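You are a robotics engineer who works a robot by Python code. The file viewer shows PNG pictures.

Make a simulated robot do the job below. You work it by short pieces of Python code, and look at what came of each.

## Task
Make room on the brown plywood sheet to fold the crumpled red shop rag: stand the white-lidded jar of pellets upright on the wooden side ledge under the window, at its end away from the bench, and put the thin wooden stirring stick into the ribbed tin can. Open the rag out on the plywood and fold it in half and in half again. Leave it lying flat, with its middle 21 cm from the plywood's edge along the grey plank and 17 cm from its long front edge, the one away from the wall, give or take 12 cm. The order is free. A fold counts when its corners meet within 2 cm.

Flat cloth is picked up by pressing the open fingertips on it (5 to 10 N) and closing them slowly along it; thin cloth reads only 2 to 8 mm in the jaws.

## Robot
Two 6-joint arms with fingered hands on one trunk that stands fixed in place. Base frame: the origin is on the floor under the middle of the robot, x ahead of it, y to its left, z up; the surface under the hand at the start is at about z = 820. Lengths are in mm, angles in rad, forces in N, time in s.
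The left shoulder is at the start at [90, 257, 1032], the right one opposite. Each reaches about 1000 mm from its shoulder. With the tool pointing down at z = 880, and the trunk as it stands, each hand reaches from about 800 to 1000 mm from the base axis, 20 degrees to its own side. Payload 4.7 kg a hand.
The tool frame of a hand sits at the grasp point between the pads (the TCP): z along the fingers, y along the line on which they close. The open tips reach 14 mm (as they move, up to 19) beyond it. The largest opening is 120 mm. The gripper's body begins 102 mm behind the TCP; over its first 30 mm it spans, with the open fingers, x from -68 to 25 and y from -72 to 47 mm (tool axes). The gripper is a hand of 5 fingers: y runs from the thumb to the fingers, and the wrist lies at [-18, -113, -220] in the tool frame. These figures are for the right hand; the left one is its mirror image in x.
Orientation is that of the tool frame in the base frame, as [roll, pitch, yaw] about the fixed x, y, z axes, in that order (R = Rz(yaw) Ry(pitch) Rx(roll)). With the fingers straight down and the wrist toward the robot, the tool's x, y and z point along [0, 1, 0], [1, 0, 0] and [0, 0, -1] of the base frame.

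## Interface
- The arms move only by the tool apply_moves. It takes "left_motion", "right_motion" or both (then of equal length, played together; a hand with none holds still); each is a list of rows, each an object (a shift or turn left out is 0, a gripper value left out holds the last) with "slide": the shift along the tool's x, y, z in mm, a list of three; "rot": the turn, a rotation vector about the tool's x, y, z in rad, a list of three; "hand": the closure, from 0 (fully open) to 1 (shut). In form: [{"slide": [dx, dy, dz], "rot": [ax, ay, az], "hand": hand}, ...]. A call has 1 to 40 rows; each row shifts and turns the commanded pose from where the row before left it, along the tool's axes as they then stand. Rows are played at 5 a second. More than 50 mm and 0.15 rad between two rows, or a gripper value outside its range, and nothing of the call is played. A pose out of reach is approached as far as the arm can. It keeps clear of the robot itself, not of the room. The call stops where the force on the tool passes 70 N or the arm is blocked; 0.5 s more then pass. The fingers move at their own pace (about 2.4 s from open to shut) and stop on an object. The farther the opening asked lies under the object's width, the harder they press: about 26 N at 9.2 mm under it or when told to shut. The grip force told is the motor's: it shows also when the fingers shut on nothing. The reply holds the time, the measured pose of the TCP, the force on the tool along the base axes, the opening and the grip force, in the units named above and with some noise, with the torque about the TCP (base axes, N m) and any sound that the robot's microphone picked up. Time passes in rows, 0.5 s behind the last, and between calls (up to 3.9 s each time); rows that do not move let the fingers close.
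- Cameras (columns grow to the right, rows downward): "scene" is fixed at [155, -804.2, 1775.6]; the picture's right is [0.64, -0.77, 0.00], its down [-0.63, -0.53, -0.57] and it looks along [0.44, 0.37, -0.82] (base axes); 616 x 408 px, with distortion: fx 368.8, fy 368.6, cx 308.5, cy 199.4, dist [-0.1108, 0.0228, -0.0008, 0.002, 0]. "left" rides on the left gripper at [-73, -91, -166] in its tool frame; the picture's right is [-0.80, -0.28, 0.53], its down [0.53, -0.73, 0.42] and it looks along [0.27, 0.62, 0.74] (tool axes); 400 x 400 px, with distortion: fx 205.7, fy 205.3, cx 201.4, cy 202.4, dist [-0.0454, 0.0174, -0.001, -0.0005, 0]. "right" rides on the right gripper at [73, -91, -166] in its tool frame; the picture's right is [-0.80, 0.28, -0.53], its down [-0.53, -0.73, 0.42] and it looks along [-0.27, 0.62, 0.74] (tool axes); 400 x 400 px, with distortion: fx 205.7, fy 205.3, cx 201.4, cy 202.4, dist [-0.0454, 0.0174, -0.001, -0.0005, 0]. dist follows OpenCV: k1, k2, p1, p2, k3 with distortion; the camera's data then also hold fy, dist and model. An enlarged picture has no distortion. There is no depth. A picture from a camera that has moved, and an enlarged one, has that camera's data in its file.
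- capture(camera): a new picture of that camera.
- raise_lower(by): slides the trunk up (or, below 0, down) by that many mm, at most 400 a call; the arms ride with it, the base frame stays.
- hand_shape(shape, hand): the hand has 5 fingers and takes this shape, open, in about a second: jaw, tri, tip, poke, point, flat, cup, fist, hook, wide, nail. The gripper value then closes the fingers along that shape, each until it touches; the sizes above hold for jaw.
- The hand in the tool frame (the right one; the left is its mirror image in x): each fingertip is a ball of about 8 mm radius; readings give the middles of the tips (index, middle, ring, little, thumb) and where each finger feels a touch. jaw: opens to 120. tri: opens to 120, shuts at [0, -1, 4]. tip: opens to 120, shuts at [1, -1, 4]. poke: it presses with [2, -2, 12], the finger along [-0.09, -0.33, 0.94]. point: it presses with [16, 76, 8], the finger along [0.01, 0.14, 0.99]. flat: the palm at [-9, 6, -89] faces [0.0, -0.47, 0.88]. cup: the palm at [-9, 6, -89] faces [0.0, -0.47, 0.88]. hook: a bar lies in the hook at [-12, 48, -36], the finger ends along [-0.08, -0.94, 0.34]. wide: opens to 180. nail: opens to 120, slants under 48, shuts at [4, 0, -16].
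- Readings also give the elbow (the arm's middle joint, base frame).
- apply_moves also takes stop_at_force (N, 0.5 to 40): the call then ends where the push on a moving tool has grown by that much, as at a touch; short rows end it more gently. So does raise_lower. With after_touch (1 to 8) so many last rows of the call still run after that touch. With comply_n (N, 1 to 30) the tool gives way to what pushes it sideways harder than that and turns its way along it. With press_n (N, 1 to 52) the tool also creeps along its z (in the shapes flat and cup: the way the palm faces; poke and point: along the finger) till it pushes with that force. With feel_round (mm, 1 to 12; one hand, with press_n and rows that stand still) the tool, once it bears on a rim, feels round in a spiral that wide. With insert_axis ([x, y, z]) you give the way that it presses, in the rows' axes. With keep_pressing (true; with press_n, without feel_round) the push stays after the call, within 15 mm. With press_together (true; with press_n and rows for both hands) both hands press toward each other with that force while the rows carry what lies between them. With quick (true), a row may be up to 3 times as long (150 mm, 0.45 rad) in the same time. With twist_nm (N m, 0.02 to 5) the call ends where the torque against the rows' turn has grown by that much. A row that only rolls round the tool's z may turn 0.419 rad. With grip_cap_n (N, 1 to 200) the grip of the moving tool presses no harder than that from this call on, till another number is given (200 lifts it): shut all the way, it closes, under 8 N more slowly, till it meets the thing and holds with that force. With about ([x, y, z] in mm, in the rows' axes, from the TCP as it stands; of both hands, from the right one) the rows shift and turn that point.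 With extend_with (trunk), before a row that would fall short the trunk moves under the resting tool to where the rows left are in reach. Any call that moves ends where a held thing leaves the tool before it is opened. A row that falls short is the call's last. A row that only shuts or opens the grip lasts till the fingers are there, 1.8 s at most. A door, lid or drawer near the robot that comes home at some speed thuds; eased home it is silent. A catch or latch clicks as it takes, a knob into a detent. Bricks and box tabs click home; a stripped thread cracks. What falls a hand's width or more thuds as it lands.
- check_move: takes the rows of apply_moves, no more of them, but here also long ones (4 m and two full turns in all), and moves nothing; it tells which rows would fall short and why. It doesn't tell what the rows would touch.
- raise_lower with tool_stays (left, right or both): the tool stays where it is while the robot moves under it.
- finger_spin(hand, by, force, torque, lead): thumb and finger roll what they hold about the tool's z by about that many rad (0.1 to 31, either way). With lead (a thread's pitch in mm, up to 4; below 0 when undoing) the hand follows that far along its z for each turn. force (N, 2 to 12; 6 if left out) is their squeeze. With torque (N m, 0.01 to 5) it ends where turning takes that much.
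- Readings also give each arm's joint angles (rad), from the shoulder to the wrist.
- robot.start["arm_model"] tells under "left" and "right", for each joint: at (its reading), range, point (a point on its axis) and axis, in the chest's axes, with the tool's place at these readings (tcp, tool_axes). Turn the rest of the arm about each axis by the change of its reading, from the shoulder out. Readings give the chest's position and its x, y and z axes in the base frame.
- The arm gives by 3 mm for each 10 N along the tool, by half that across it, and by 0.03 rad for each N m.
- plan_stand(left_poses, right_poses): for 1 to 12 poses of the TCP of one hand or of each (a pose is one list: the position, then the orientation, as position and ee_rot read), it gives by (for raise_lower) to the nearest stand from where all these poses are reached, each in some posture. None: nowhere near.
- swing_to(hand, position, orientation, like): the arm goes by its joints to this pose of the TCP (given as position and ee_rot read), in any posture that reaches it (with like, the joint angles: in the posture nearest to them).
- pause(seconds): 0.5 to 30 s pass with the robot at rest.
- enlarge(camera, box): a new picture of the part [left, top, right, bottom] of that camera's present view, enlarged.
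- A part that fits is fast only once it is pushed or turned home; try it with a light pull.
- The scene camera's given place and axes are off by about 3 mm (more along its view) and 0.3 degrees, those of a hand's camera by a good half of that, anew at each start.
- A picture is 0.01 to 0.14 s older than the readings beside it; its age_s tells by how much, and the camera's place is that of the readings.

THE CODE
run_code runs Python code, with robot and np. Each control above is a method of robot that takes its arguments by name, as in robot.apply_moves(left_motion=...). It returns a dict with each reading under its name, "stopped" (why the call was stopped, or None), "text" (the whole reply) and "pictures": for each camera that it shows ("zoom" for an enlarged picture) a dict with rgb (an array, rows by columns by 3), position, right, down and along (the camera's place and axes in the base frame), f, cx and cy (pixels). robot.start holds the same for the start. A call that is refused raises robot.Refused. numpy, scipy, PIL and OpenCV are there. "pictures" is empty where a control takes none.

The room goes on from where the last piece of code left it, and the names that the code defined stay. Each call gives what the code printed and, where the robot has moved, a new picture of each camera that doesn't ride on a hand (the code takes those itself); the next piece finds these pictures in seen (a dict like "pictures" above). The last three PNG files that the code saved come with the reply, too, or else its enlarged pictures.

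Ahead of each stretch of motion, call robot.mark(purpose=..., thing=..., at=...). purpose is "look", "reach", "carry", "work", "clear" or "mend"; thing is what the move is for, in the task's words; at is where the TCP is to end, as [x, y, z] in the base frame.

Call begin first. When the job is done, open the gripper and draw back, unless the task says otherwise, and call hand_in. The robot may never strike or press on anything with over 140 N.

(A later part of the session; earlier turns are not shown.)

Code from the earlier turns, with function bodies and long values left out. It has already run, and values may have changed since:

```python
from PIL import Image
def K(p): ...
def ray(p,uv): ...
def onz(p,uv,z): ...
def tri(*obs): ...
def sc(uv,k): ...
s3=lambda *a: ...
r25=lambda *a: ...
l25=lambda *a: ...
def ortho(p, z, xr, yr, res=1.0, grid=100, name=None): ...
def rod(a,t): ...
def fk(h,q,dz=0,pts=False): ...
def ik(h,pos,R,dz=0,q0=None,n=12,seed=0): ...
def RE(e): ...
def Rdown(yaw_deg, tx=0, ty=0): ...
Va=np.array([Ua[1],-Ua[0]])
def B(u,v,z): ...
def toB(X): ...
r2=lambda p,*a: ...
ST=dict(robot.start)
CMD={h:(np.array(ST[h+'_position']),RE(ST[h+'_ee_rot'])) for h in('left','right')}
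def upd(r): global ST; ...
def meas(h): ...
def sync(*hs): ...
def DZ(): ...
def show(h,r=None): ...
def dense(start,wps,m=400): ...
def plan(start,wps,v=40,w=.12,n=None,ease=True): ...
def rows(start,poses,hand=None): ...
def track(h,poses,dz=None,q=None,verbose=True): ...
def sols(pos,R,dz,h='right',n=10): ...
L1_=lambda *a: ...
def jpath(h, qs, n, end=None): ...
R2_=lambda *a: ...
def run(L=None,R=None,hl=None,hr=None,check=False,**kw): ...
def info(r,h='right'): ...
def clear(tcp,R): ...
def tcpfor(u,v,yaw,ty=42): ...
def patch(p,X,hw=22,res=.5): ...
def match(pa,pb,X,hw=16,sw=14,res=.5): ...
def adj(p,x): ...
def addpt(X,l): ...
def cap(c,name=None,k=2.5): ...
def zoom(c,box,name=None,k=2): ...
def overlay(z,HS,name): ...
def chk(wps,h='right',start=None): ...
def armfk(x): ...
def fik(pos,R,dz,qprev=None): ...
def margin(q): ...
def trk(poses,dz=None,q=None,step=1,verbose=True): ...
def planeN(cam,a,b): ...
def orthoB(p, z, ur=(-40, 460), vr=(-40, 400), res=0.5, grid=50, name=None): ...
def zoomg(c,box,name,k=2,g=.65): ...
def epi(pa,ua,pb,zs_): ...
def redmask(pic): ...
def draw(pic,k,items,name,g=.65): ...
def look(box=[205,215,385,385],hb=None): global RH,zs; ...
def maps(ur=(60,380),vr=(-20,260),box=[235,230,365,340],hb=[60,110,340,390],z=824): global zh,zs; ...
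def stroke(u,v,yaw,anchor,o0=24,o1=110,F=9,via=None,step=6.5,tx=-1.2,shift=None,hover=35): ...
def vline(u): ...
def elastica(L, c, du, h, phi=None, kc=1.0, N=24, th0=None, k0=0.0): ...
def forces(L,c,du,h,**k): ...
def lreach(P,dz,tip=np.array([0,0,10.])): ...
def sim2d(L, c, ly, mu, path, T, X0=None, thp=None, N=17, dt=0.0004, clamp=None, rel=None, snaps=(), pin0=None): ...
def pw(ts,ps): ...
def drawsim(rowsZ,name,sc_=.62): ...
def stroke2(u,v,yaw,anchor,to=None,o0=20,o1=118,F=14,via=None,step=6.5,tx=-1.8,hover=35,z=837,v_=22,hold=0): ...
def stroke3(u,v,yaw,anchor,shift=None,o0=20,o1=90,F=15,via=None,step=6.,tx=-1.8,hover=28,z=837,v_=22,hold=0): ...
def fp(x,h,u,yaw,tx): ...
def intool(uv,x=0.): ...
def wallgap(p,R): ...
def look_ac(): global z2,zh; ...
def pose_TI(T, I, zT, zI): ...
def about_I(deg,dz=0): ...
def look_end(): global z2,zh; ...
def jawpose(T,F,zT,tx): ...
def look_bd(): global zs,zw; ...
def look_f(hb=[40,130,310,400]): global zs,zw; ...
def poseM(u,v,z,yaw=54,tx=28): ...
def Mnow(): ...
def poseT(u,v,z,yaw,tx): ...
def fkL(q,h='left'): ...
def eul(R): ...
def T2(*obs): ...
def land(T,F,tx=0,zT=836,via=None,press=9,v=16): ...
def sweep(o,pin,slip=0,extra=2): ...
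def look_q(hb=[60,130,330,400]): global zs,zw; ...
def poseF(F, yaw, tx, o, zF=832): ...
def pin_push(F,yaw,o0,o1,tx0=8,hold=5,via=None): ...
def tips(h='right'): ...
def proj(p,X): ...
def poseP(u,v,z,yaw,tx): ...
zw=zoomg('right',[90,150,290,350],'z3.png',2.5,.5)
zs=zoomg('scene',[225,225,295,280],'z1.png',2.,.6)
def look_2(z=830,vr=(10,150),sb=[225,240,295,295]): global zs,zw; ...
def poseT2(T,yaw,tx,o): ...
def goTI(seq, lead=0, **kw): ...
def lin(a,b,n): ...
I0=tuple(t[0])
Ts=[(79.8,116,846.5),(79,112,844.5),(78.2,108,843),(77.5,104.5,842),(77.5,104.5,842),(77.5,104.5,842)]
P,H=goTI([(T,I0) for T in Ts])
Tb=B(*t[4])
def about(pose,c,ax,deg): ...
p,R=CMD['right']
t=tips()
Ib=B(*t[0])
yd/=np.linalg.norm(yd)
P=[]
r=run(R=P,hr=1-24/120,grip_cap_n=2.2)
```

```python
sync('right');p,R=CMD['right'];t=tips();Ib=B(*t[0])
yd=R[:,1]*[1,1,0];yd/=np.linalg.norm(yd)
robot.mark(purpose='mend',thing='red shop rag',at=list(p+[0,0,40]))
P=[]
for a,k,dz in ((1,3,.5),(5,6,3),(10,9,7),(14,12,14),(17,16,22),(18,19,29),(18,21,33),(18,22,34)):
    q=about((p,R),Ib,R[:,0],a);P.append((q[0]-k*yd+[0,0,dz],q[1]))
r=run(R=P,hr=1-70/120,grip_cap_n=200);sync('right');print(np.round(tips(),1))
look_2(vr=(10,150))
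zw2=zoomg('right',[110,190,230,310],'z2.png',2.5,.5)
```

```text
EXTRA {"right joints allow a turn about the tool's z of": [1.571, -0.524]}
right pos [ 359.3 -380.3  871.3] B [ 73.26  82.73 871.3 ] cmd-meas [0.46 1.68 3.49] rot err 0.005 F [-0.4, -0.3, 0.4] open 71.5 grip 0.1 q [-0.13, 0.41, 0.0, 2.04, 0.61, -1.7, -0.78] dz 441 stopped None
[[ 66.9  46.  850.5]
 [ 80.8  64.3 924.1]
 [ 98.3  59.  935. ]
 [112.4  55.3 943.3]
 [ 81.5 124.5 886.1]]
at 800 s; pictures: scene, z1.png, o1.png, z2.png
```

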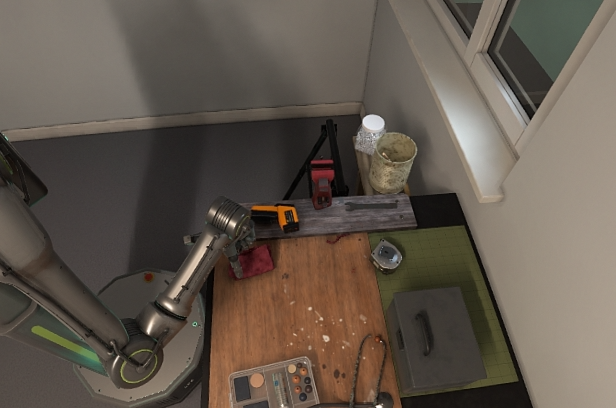

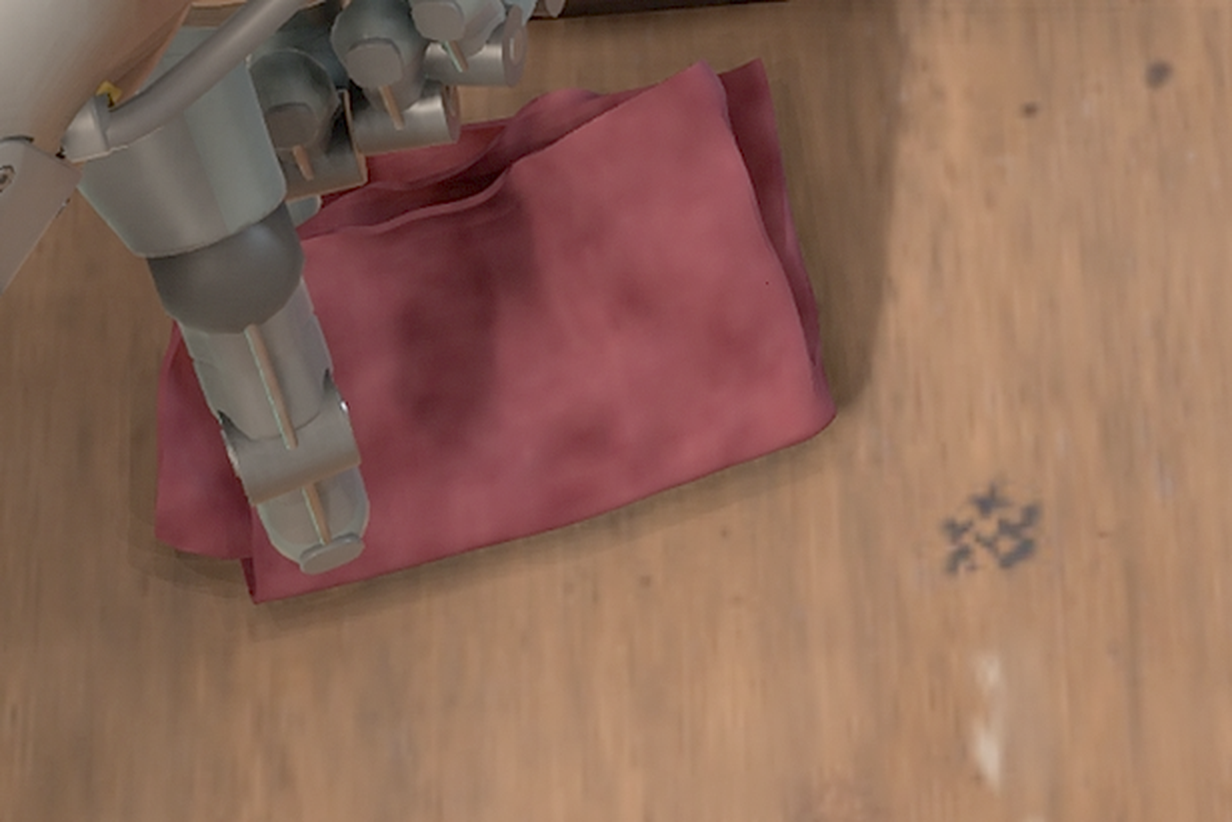

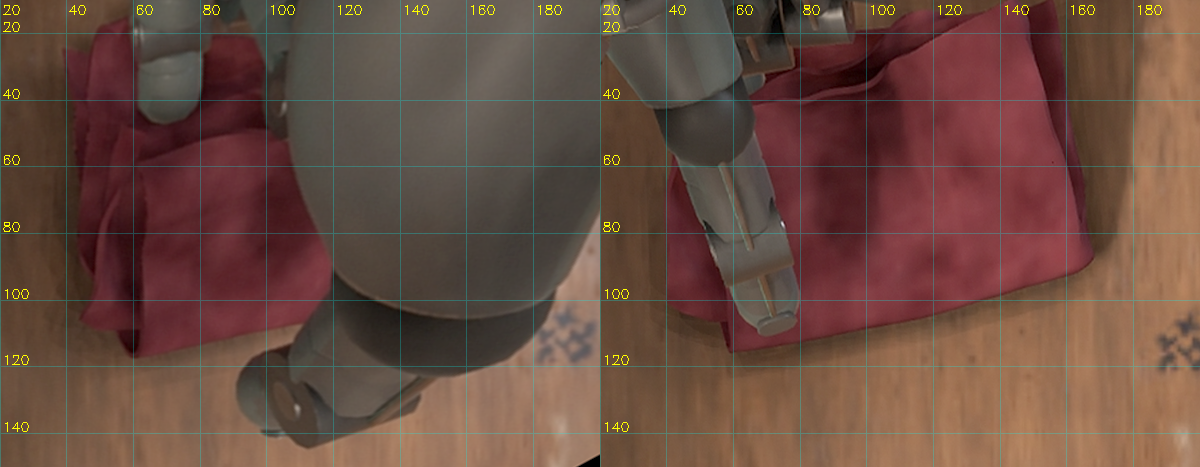

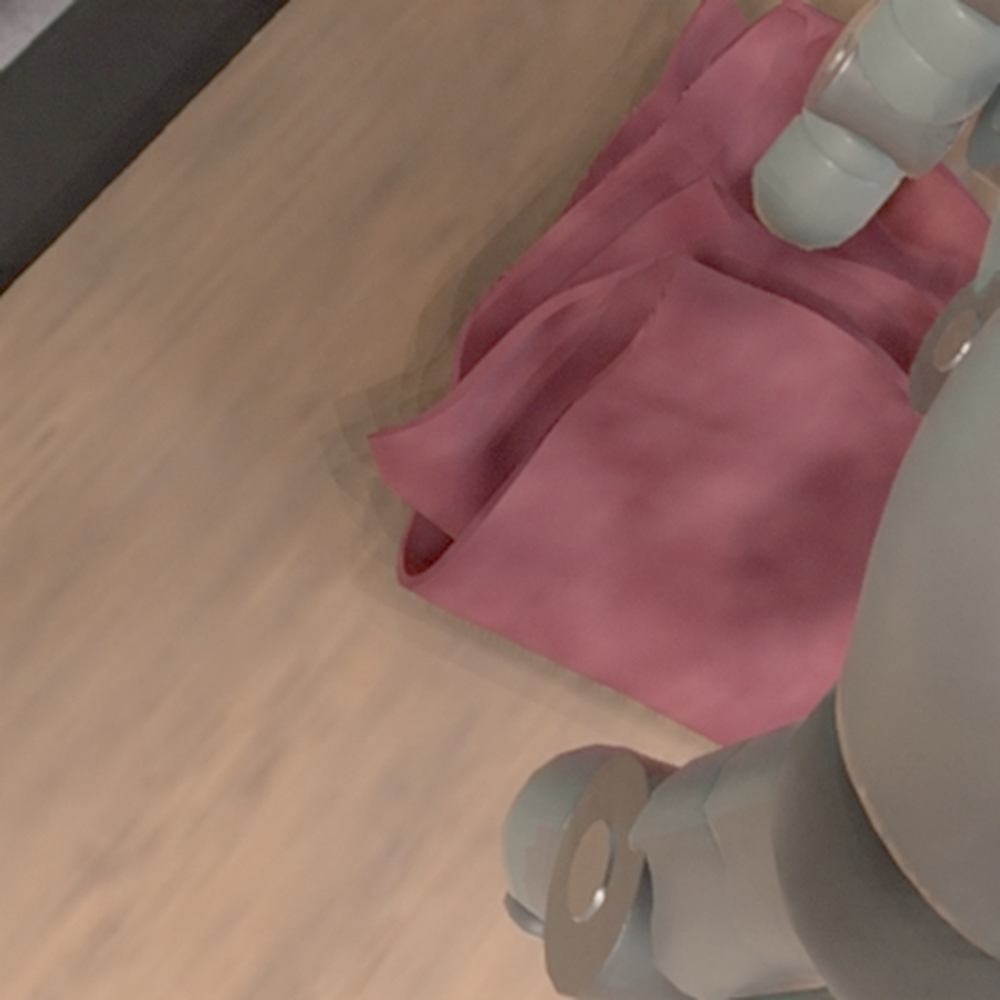

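```python
za=zoomg('right',[150,160,260,270],'z2.png',2.5,.5)
zs2=zoomg('scene',[226,238,281,284],'z1.png',2.,.5)
print(toB(za['position']))
Image.fromarray(np.hstack([orthoB(p,828,(20,180),(-10,130),res=.26,grid=10) for p in (zw,zs2)])).save('o1.png')
```

```text
[   3.12  114.97 1059.53]
at 800 s; pictures: z2.png, z1.png, o1.png
```

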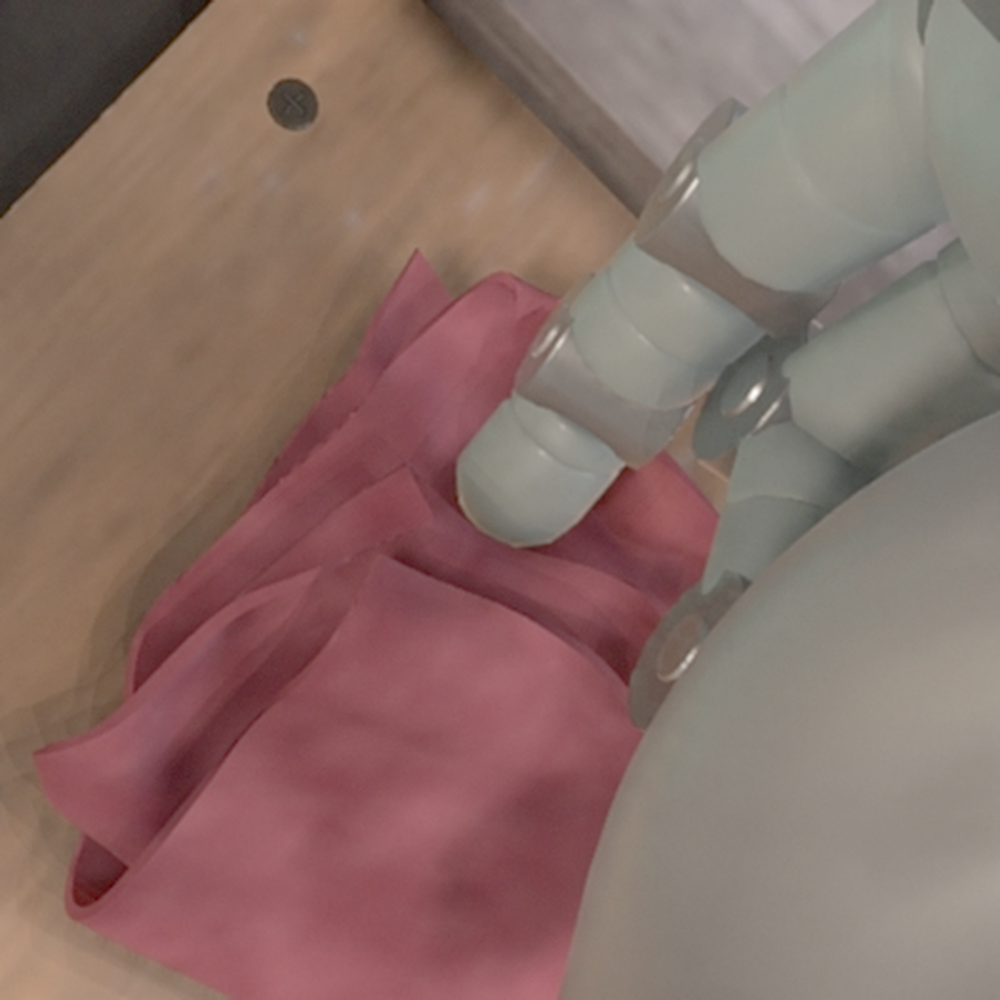

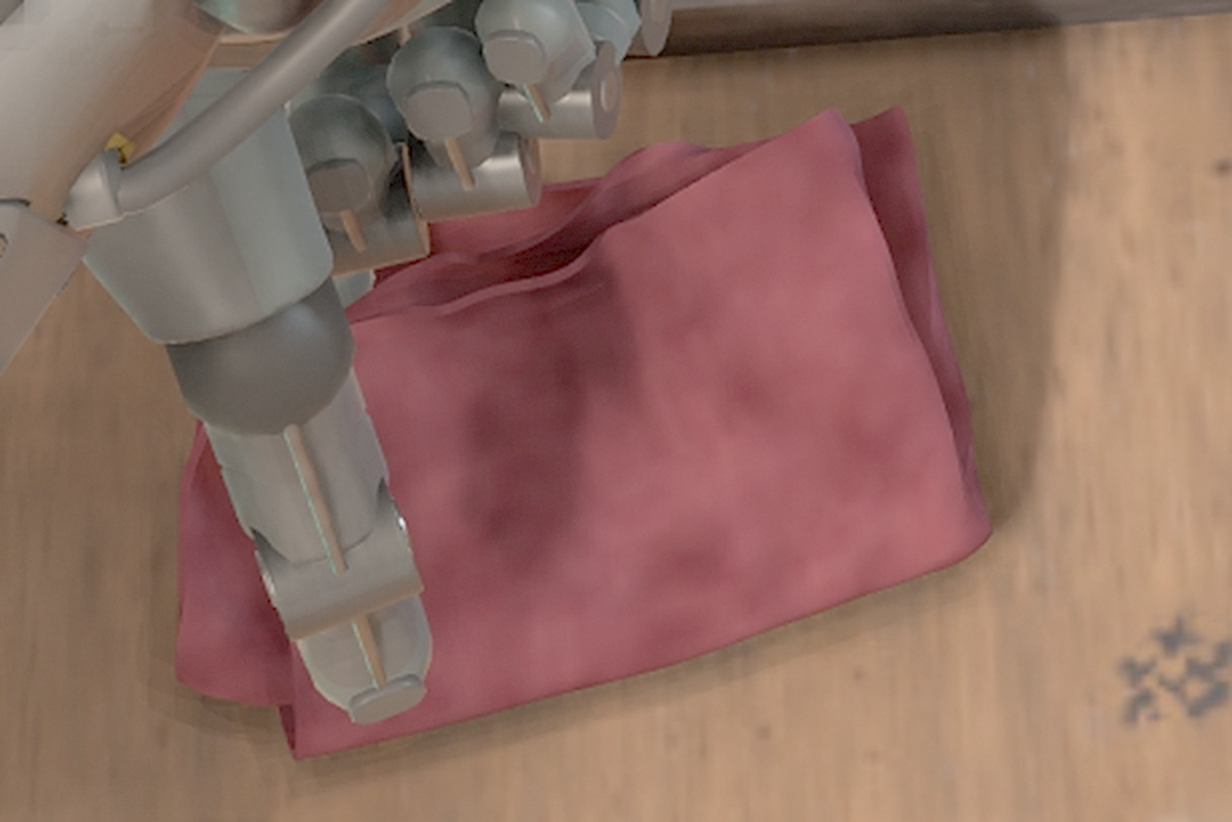

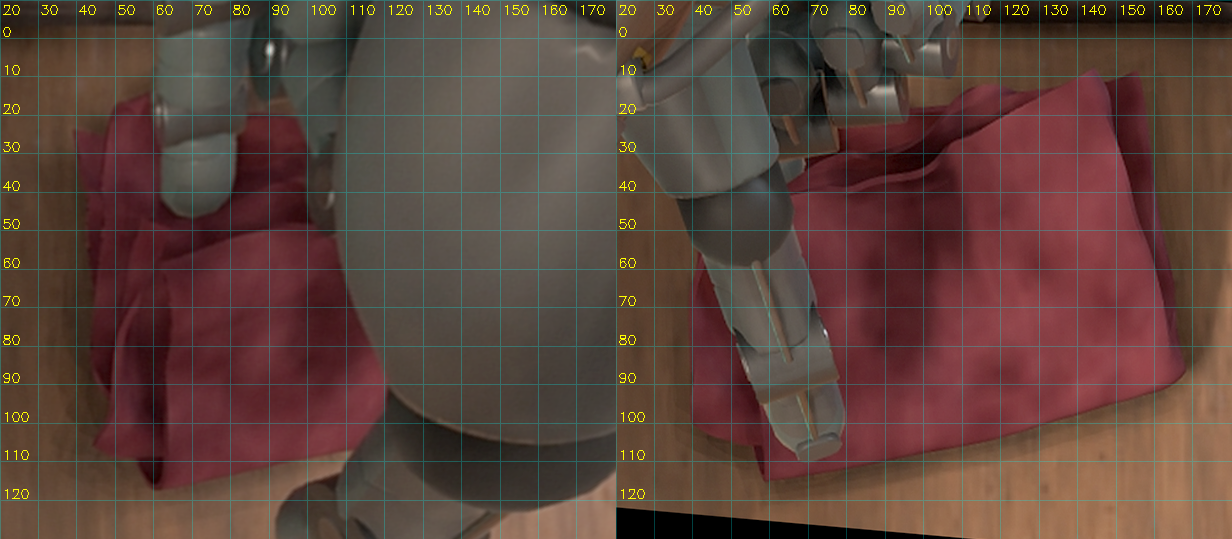

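```python
Is=[(68,41,851),(72,35,850),(77,31,846),(80,30,840),(81,30,835),(81,30,832),(81,30,830.5),(81,30,830.5)]
Ts=[(np.array(i)+[12,82,26]) for i in Is];Ts[0]=np.array([82,121,885]);Ts[1]=np.array([85,116,882]);Ts[2]=np.array([89,112,877]);Ts[3]=np.array([92,112,871])
Ts[4:]=[np.array(i)+[12,82,32] for i in Is[4:]]
dr=lin(Is[-1],(92,92,830.5),7);dT=lin(Ts[-1],(93,175,862.5),7)
P,H=goTI(list(zip(Ts+dT,Is+dr)));print(np.round(H,1))
robot.mark(purpose='mend',thing='red shop rag',at=list(P[-1][0]))
r=run(R=P+[P[-1]],hr=1-70/120,grip_cap_n=200);print(np.round(tips(),1))
p,R=CMD['right']
e=(p+[0,0,40]-np.r_[30*Va,0],Rdown(47,tx=33))
P=[(p+[0,0,4],R),(p+[0,0,10],R)]+plan((p+[0,0,10],R),[(p+[0,0,30]-np.r_[6*Va,0],R),e],v=9,w=.06)
r=run(R=P,hr=[1-70/120]*4+[1-4/120]*(len(P)-4));sync('right');print(np.round(tips(),1))
look_2(vr=(50,190),sb=[225,245,295,300])
```

```text
[70.  70.1 69.6 70.5 70.8 70.8 70.8 70.8 70.8 70.7 70.7 70.7 70.8 70.9 71. ]
EXTRA {"right joints allow a turn about the tool's z of": [2.618, -1.047]}
right pos [ 340.3 -423.5  850.8] B [ 90.37 126.71 850.8 ] cmd-meas [-2.   -4.24 -1.2 ] rot err 0.010 F [1.0, 2.0, 6.5] open 71.2 grip 0.0 q [-0.23, 0.56, 0.0, 1.98, 0.74, -1.46, -0.66] dz 441 stopped None
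[[ 91.4  88.3 831.2]
 [101.3 113.  904.5]
 [119.4 111.4 915.4]
 [134.1 110.6 923.6]
 [ 91.6 170.1 863. ]]
EXTRA {"right joints allow a turn about the tool's z of": [1.745, -0.349]}
right pos [ 359.7 -405.3  888.9] B [ 91.22 100.13 888.9 ] cmd-meas [-0.18 -1.23  0.7 ] rot err 0.003 F [0.9, -0.3, 0.6] open 28.5 grip 0.0 q [-0.06, 0.41, 0.0, 2.04, 0.48, -1.87, -0.64] dz 441 stopped None
[[ 90.2  84.  871.9]
 [101.1  74.  938. ]
 [119.   69.6 948.5]
 [133.5  66.7 956.4]
 [ 90.7 119.7 897.5]]
at 807 s; pictures: scene, z3.png, z1.png, o1.png
```

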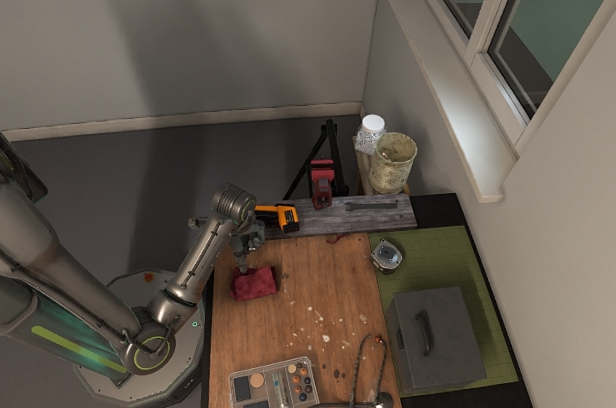

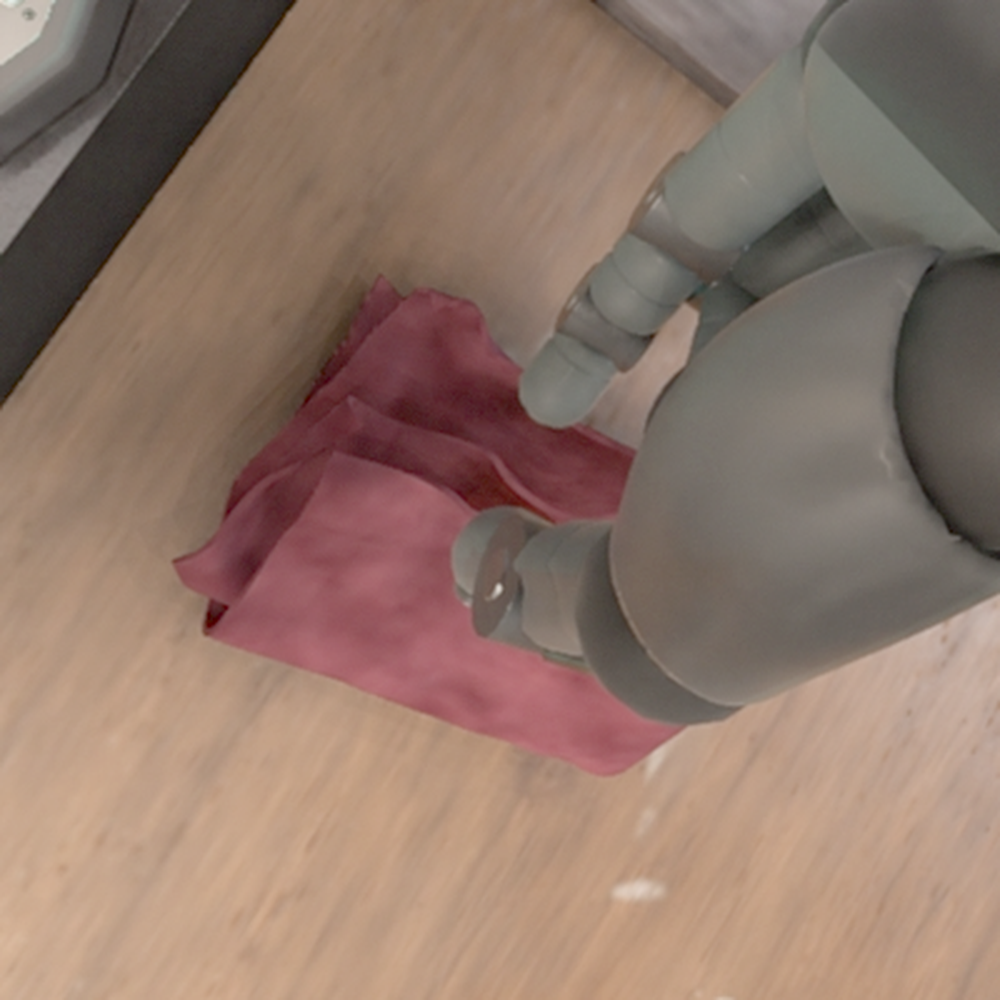

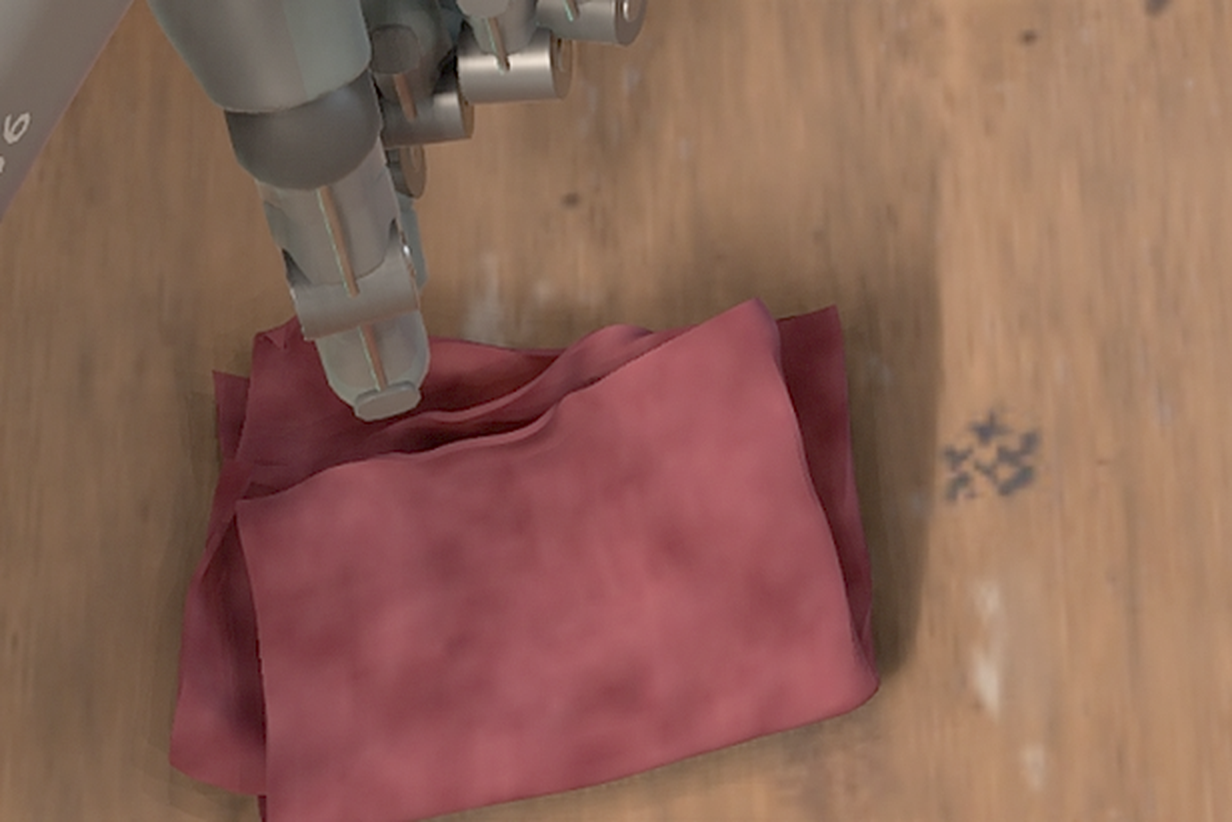

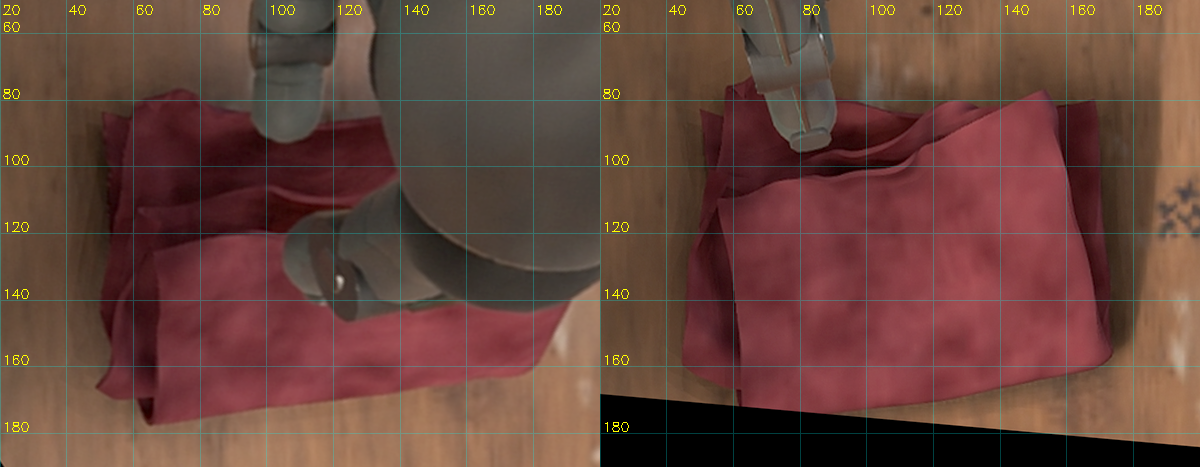

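```python
print(toB(zw['position']))
print('C',T2((zs,(237,502),2),(zw,(333,451),2.5)))
print('D',T2((zs,(213,371),2),(zw,(381,275),2.5)))
print('B',T2((zs,(257,335),2),(zw,(420,290),2.5)))
print('Abend',T2((zs,(228,461),2),(zw,(350,397),2.5)))
print('crease',T2((zs,(262,822),2),(zw,(206,633),2.5)))
def curve_match(pa,ca,ka,pb,cb,kb):
    cb=np.array(cb,float);tt=np.linspace(0,len(cb)-1,200);cbi=np.c_[np.interp(tt,range(len(cb)),cb[:,0]),np.interp(tt,range(len(cb)),cb[:,1])]
    for q in ca:
        best=min((tri((pa,np.array(q)/ka),(pb,c/kb)) for c in cbi),key=lambda s:sum(s[1]))
        print(np.round(toB(best[0]),1),best[1])
print('outer edge');curve_match(zw,[(380,463),(420,477),(465,500)],2.5,zs,[(237,502),(290,488),(340,464),(410,454),(480,440),(530,428),(570,393)],2)
print('inner edge');curve_match(zw,[(440,433),(490,455),(520,487)],2.5,zs,[(300,455),(350,435),(400,418),(460,412),(510,395),(560,358)],2)
```

```text
[  16.66   87.61 1077.13]
C (array([ 60.5, 121.6, 857. ]), [0.1, 0.1])
D (array([ 50.7,  83.9, 832.4]), [0.2, 0.2])
B (array([ 59.8,  81.5, 840.5]), [0.4, 0.4])
Abend (array([ 57.7, 110.7, 851.1]), [0.4, 0.4])
crease (array([ 63.4, 174.5, 837.4]), [0.4, 0.4])
outer edge
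[ 71.1 118.7 855.9] [0.1, 0.1]
[ 79.8 116.5 858.4] [0.1, 0.1]
[ 91.7 115.7 858.2] [0.1, 0.1]
inner edge
[ 80.6 106.7 849.5] [0.0, 0.0]
[ 93.5 104.8 850.3] [0.0, 0.0]
[102.  106.9 856. ] [0.0, 0.0]
at 807 s; pictures: none, as the robot has not moved
```

```python
def pairpose(I,tx,o,yaw=47):
    R=Rdown(yaw,tx=tx);return (B(*I)-R@np.array([0.8,o/2+7.6,4.5]),R)
W=[pairpose((72,82,862),38,1.5),pairpose((68,85,850),40,1.5),pairpose((67.5,85.5,838),40,1.5),pairpose((67.5,85.5,833),40,1.5)]
robot.mark(purpose='mend',thing='red shop rag',at=list(W[-1][0]))
P=plan(CMD['right'],W,v=6,w=.05)
if run(R=P,hr=1-2/120,check=True):
    r=run(R=P,hr=1-2/120,grip_cap_n=200);print(np.round(tips(),1))
    r=run(R=[CMD['right']]*3,press_n=4);print(np.round(tips(),1))
look_2(vr=(50,190),sb=[225,250,295,305])
```

```text
every row is in reach
EXTRA {"right joints allow a turn about the tool's z of": [1.222, -0.349]}
right pos [ 353.  -381.1  843. ] B [ 69.37  87.75 843.  ] cmd-meas [-1.53 -0.2  -1.19] rot err 0.007 F [0.3, 0.8, 0.4] open 0.0 grip 26.2 q [-0.05, 0.23, 0.0, 1.92, 0.2, -1.89, -0.77] dz 441 stopped None
[[ 67.   86.8 836.3]
 [ 77.1  43.6 897.4]
 [ 98.3  39.8 906.4]
 [111.4  37.1 911.1]
 [ 71.1  92.9 844.4]]
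EXTRA {'left_mean force': [-0.34, -0.29, -0.01], 'right_mean force': [0.09, 0.19, -0.12], "right joints allow a turn about the tool's z of": [1.222, -0.349]}
right pos [ 349.4 -382.5  839.3] B [ 67.81  91.29 839.3 ] cmd-meas [0. 0. 0.] rot err 0.000 F [0.6, -0.2, 0.5] open 0.0 grip 25.8 q [-0.06, 0.23, 0.0, 1.91, 0.2, -1.88, -0.77] dz 441 stopped None
[[ 65.5  90.4 832.6]
 [ 75.5  47.2 893.8]
 [ 96.7  43.5 902.8]
 [109.7  40.8 907.6]
 [ 69.5  96.5 840.7]]
at 811 s; pictures: scene, z3.png, z1.png, o1.png
```

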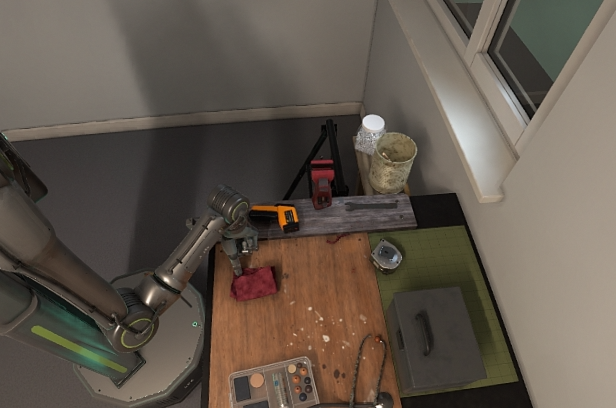

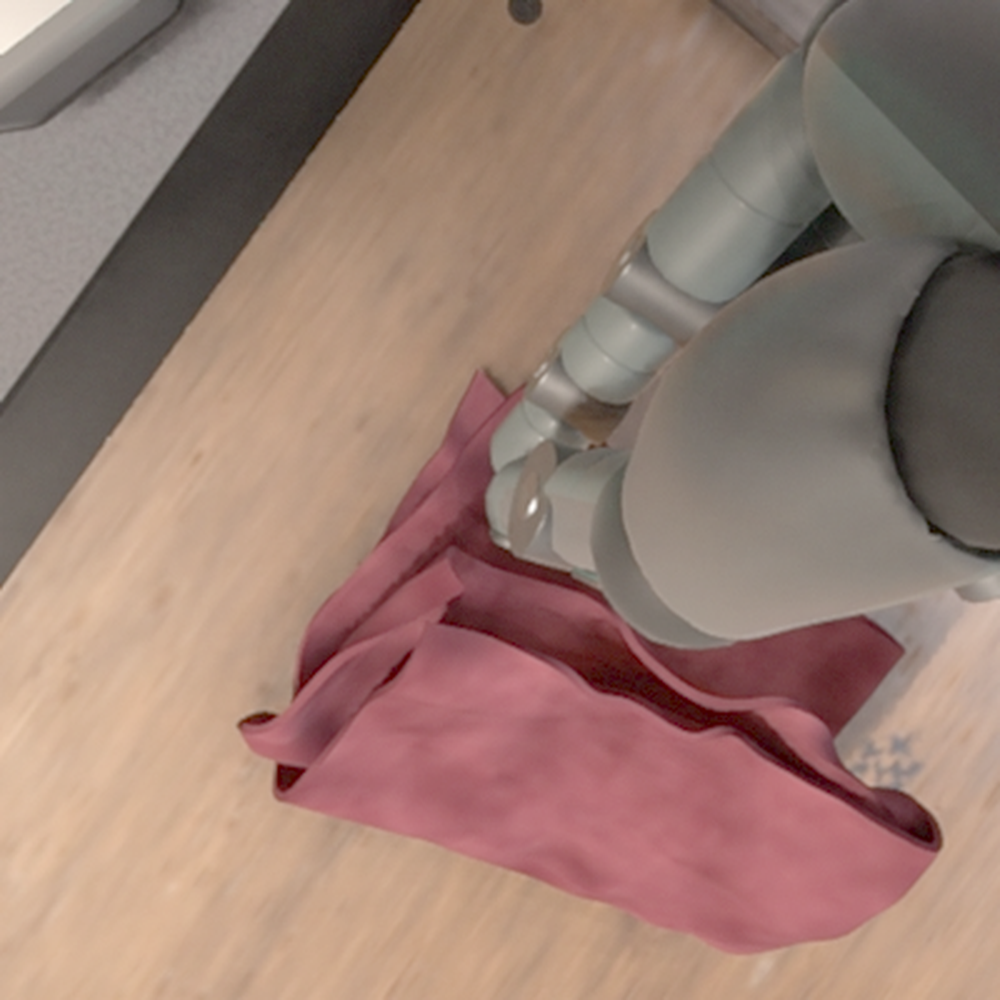

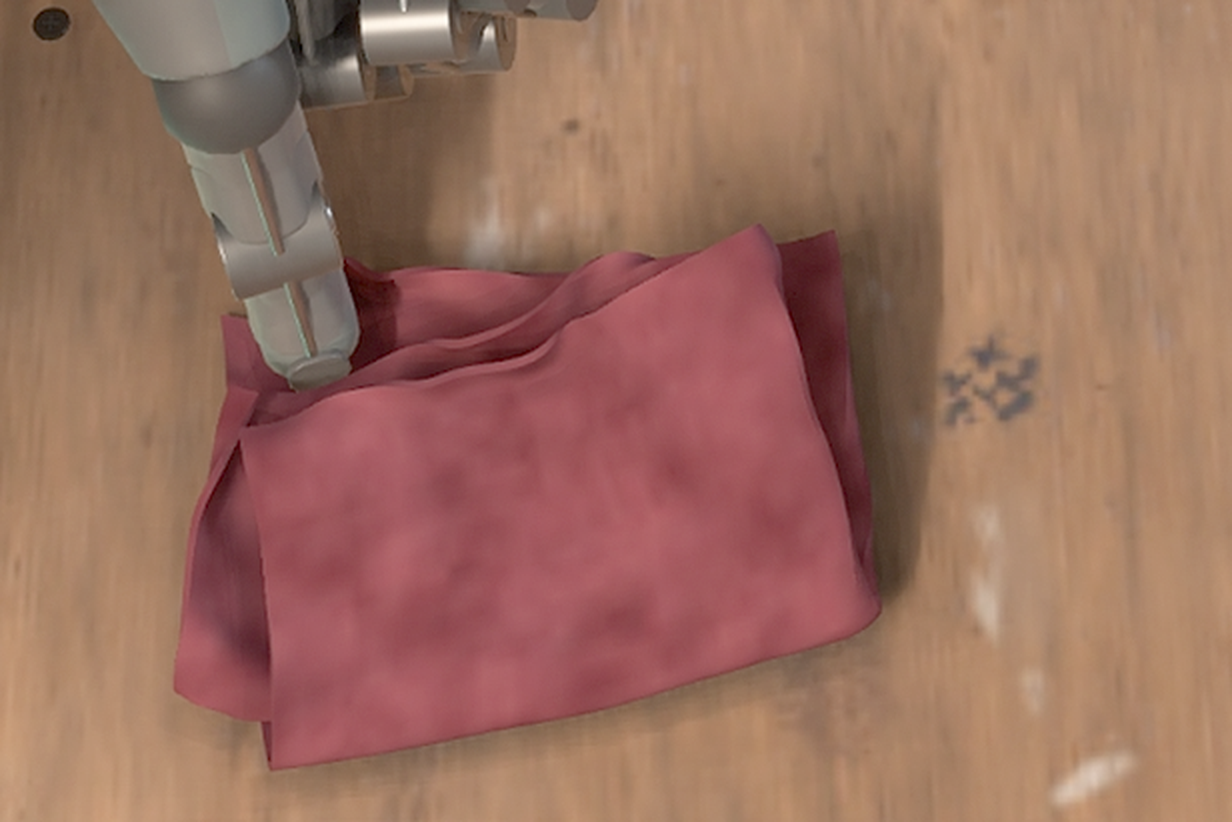

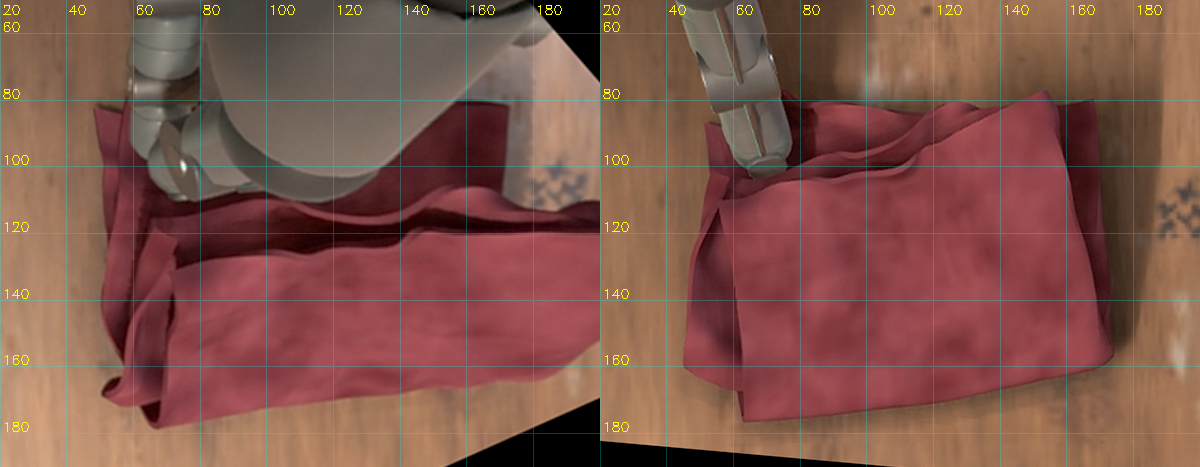

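```python
print(np.round(tips(),1))
```

```text
[[ 65.5  90.4 832.6]
 [ 75.5  47.2 893.8]
 [ 96.7  43.5 902.8]
 [109.7  40.8 907.6]
 [ 69.5  96.5 840.7]]
at 811 s; pictures: none, as the robot has not moved
```

```python
look_2(z=835,vr=(20,200),sb=[225,230,300,300])
print(ST['right_opening'] if 'right_opening' in ST else ST.keys())
p=robot.capture(camera='right')['pictures']['right']
Image.fromarray(p['rgb']).resize((800,800),Image.LANCZOS).save('h.png')
```

```text
0.0
at 811 s; pictures: z1.png, o1.png, h.png
```

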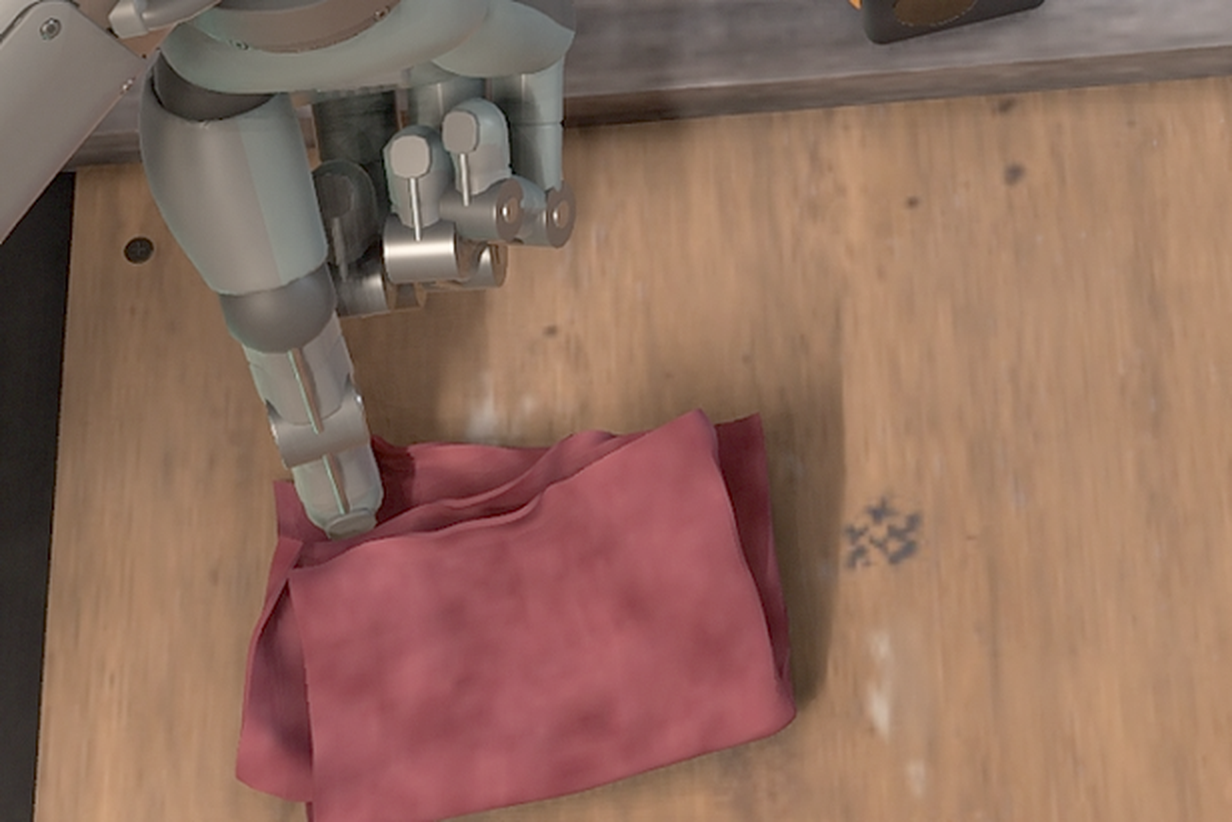

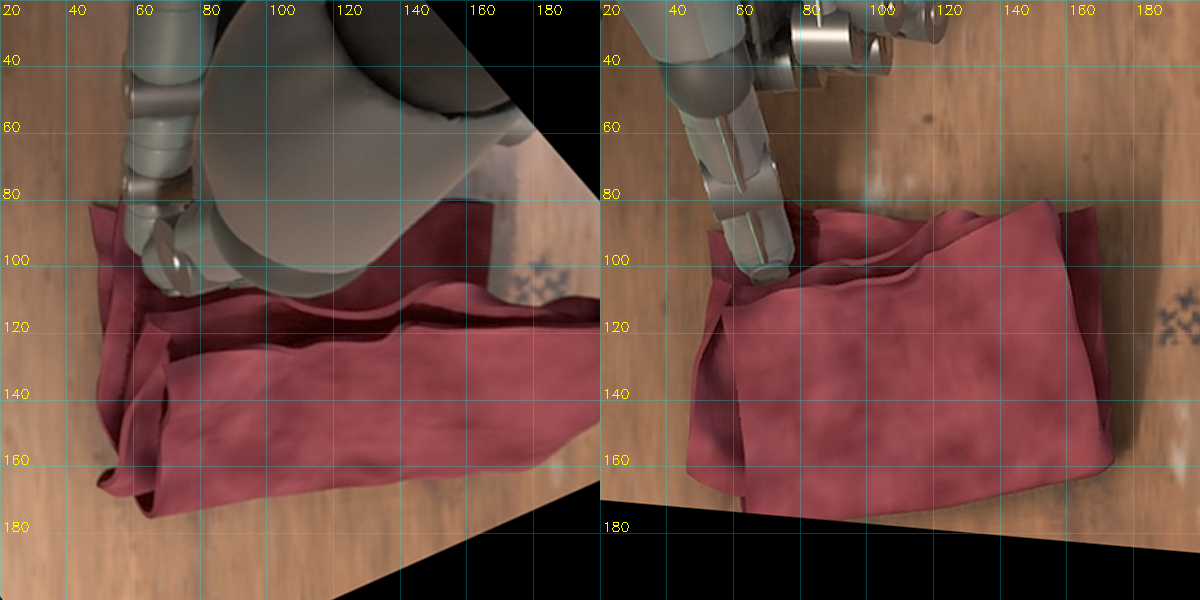

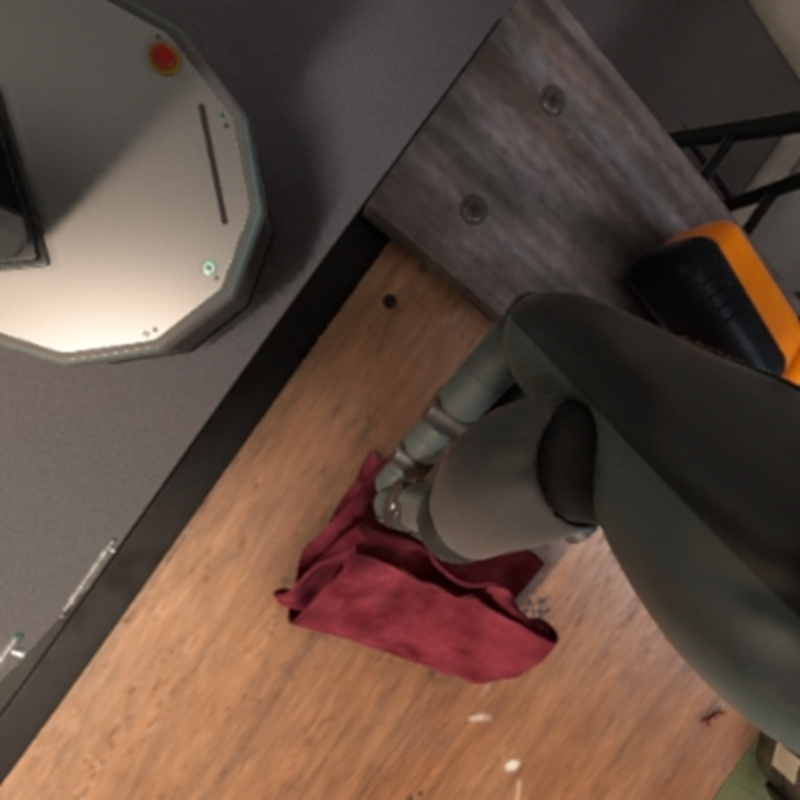

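```python
I0=np.array([65.5,90.4,831.0])
def arcpose(d,tx,yaw,zI=831.0):
    return pairpose((I0[0],I0[1],zI),tx,max(0,d-18),yaw)
sync('right')
seq=[(18,38,51,832.8),(22,36,56,832.5),(23,35,60,831.5),(24,34,60,830.5),(27,33.6,60,830.2),(33,33.6,60,830.2),(39,33.6,60,830.2),(46,34,60,830.2),(53,34,60,830.2),(60,33.5,60,830.2),(67,33,60,830.2),(74,31.5,60,830.2),(81,30,60,830.2),(88,27.5,60,830.2),(94,25,60,830.2),(100,22.5,60,830.2),(104,20.5,60,830.2)]
P=[arcpose(*s) for s in seq];H=[1-max(5.5,s[0]-18)/120 for s in seq]
print(np.round(toB(P[0][0]),1),np.round(toB(CMD['right'][0]),1),np.round(toB(P[-1][0]),1))
run(R=P,hr=H,check=True)
```

```text
[ 66.6  93.5 841. ] [ 67.8  91.3 839.3] [ 78.1 134.5 852.1]
every row is in reach
at 811 s; pictures: scene
```

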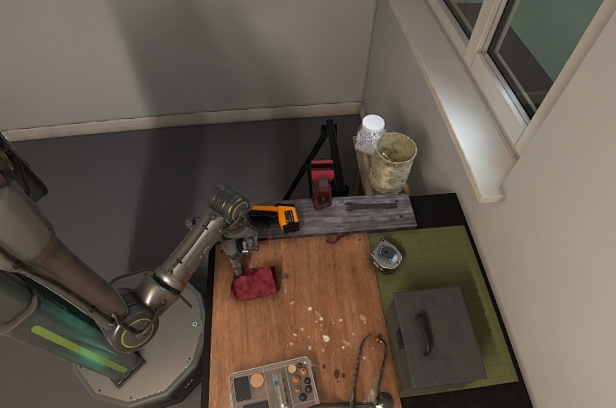

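```python
robot.mark(purpose='mend',thing='red shop rag',at=[float(x) for x in P[-1][0]])
seq=[(22,38,51,832.8),(24,36,56,832.5),(25,35,60,831.8),(25,34,60,830.8),(25,34,60,830.5)]
P=[arcpose(*s) for s in seq]
r=run(R=P,hr=1-7/120);info(r);print(np.round(tips()[[0,4]],1))
look_2(z=835,vr=(20,200),sb=[225,230,300,300])
```

```text
EXTRA {"right joints allow a turn about the tool's z of": [1.396, -0.349]}
right pos [ 346.  -386.4  841.6] B [ 68.17  96.45 841.6 ] cmd-meas [-0.26 -0.03 -1.16] rot err 0.006 F [0.8, -1.4, 1.6] open 6.5 grip 0.1 q [-0.12, 0.28, 0.0, 1.97, 0.33, -1.81, -0.96] dz 441 stopped None
['right_ft_torque: [0.03, -0.02, -0.02]', 'right_fingertips: [[1.0, 11.1, 5.3], [-10.1, -4.0, -56.6], [-29.5, -8.2, -66.3], [-44.1, -9.5, -72.7], [-0.3, -12.8, 3.8]]']
[[ 65.6  90.7 831. ]
 [ 71.8 108.7 845.7]]
at 813 s; pictures: scene, z3.png, z1.png, o1.png
```

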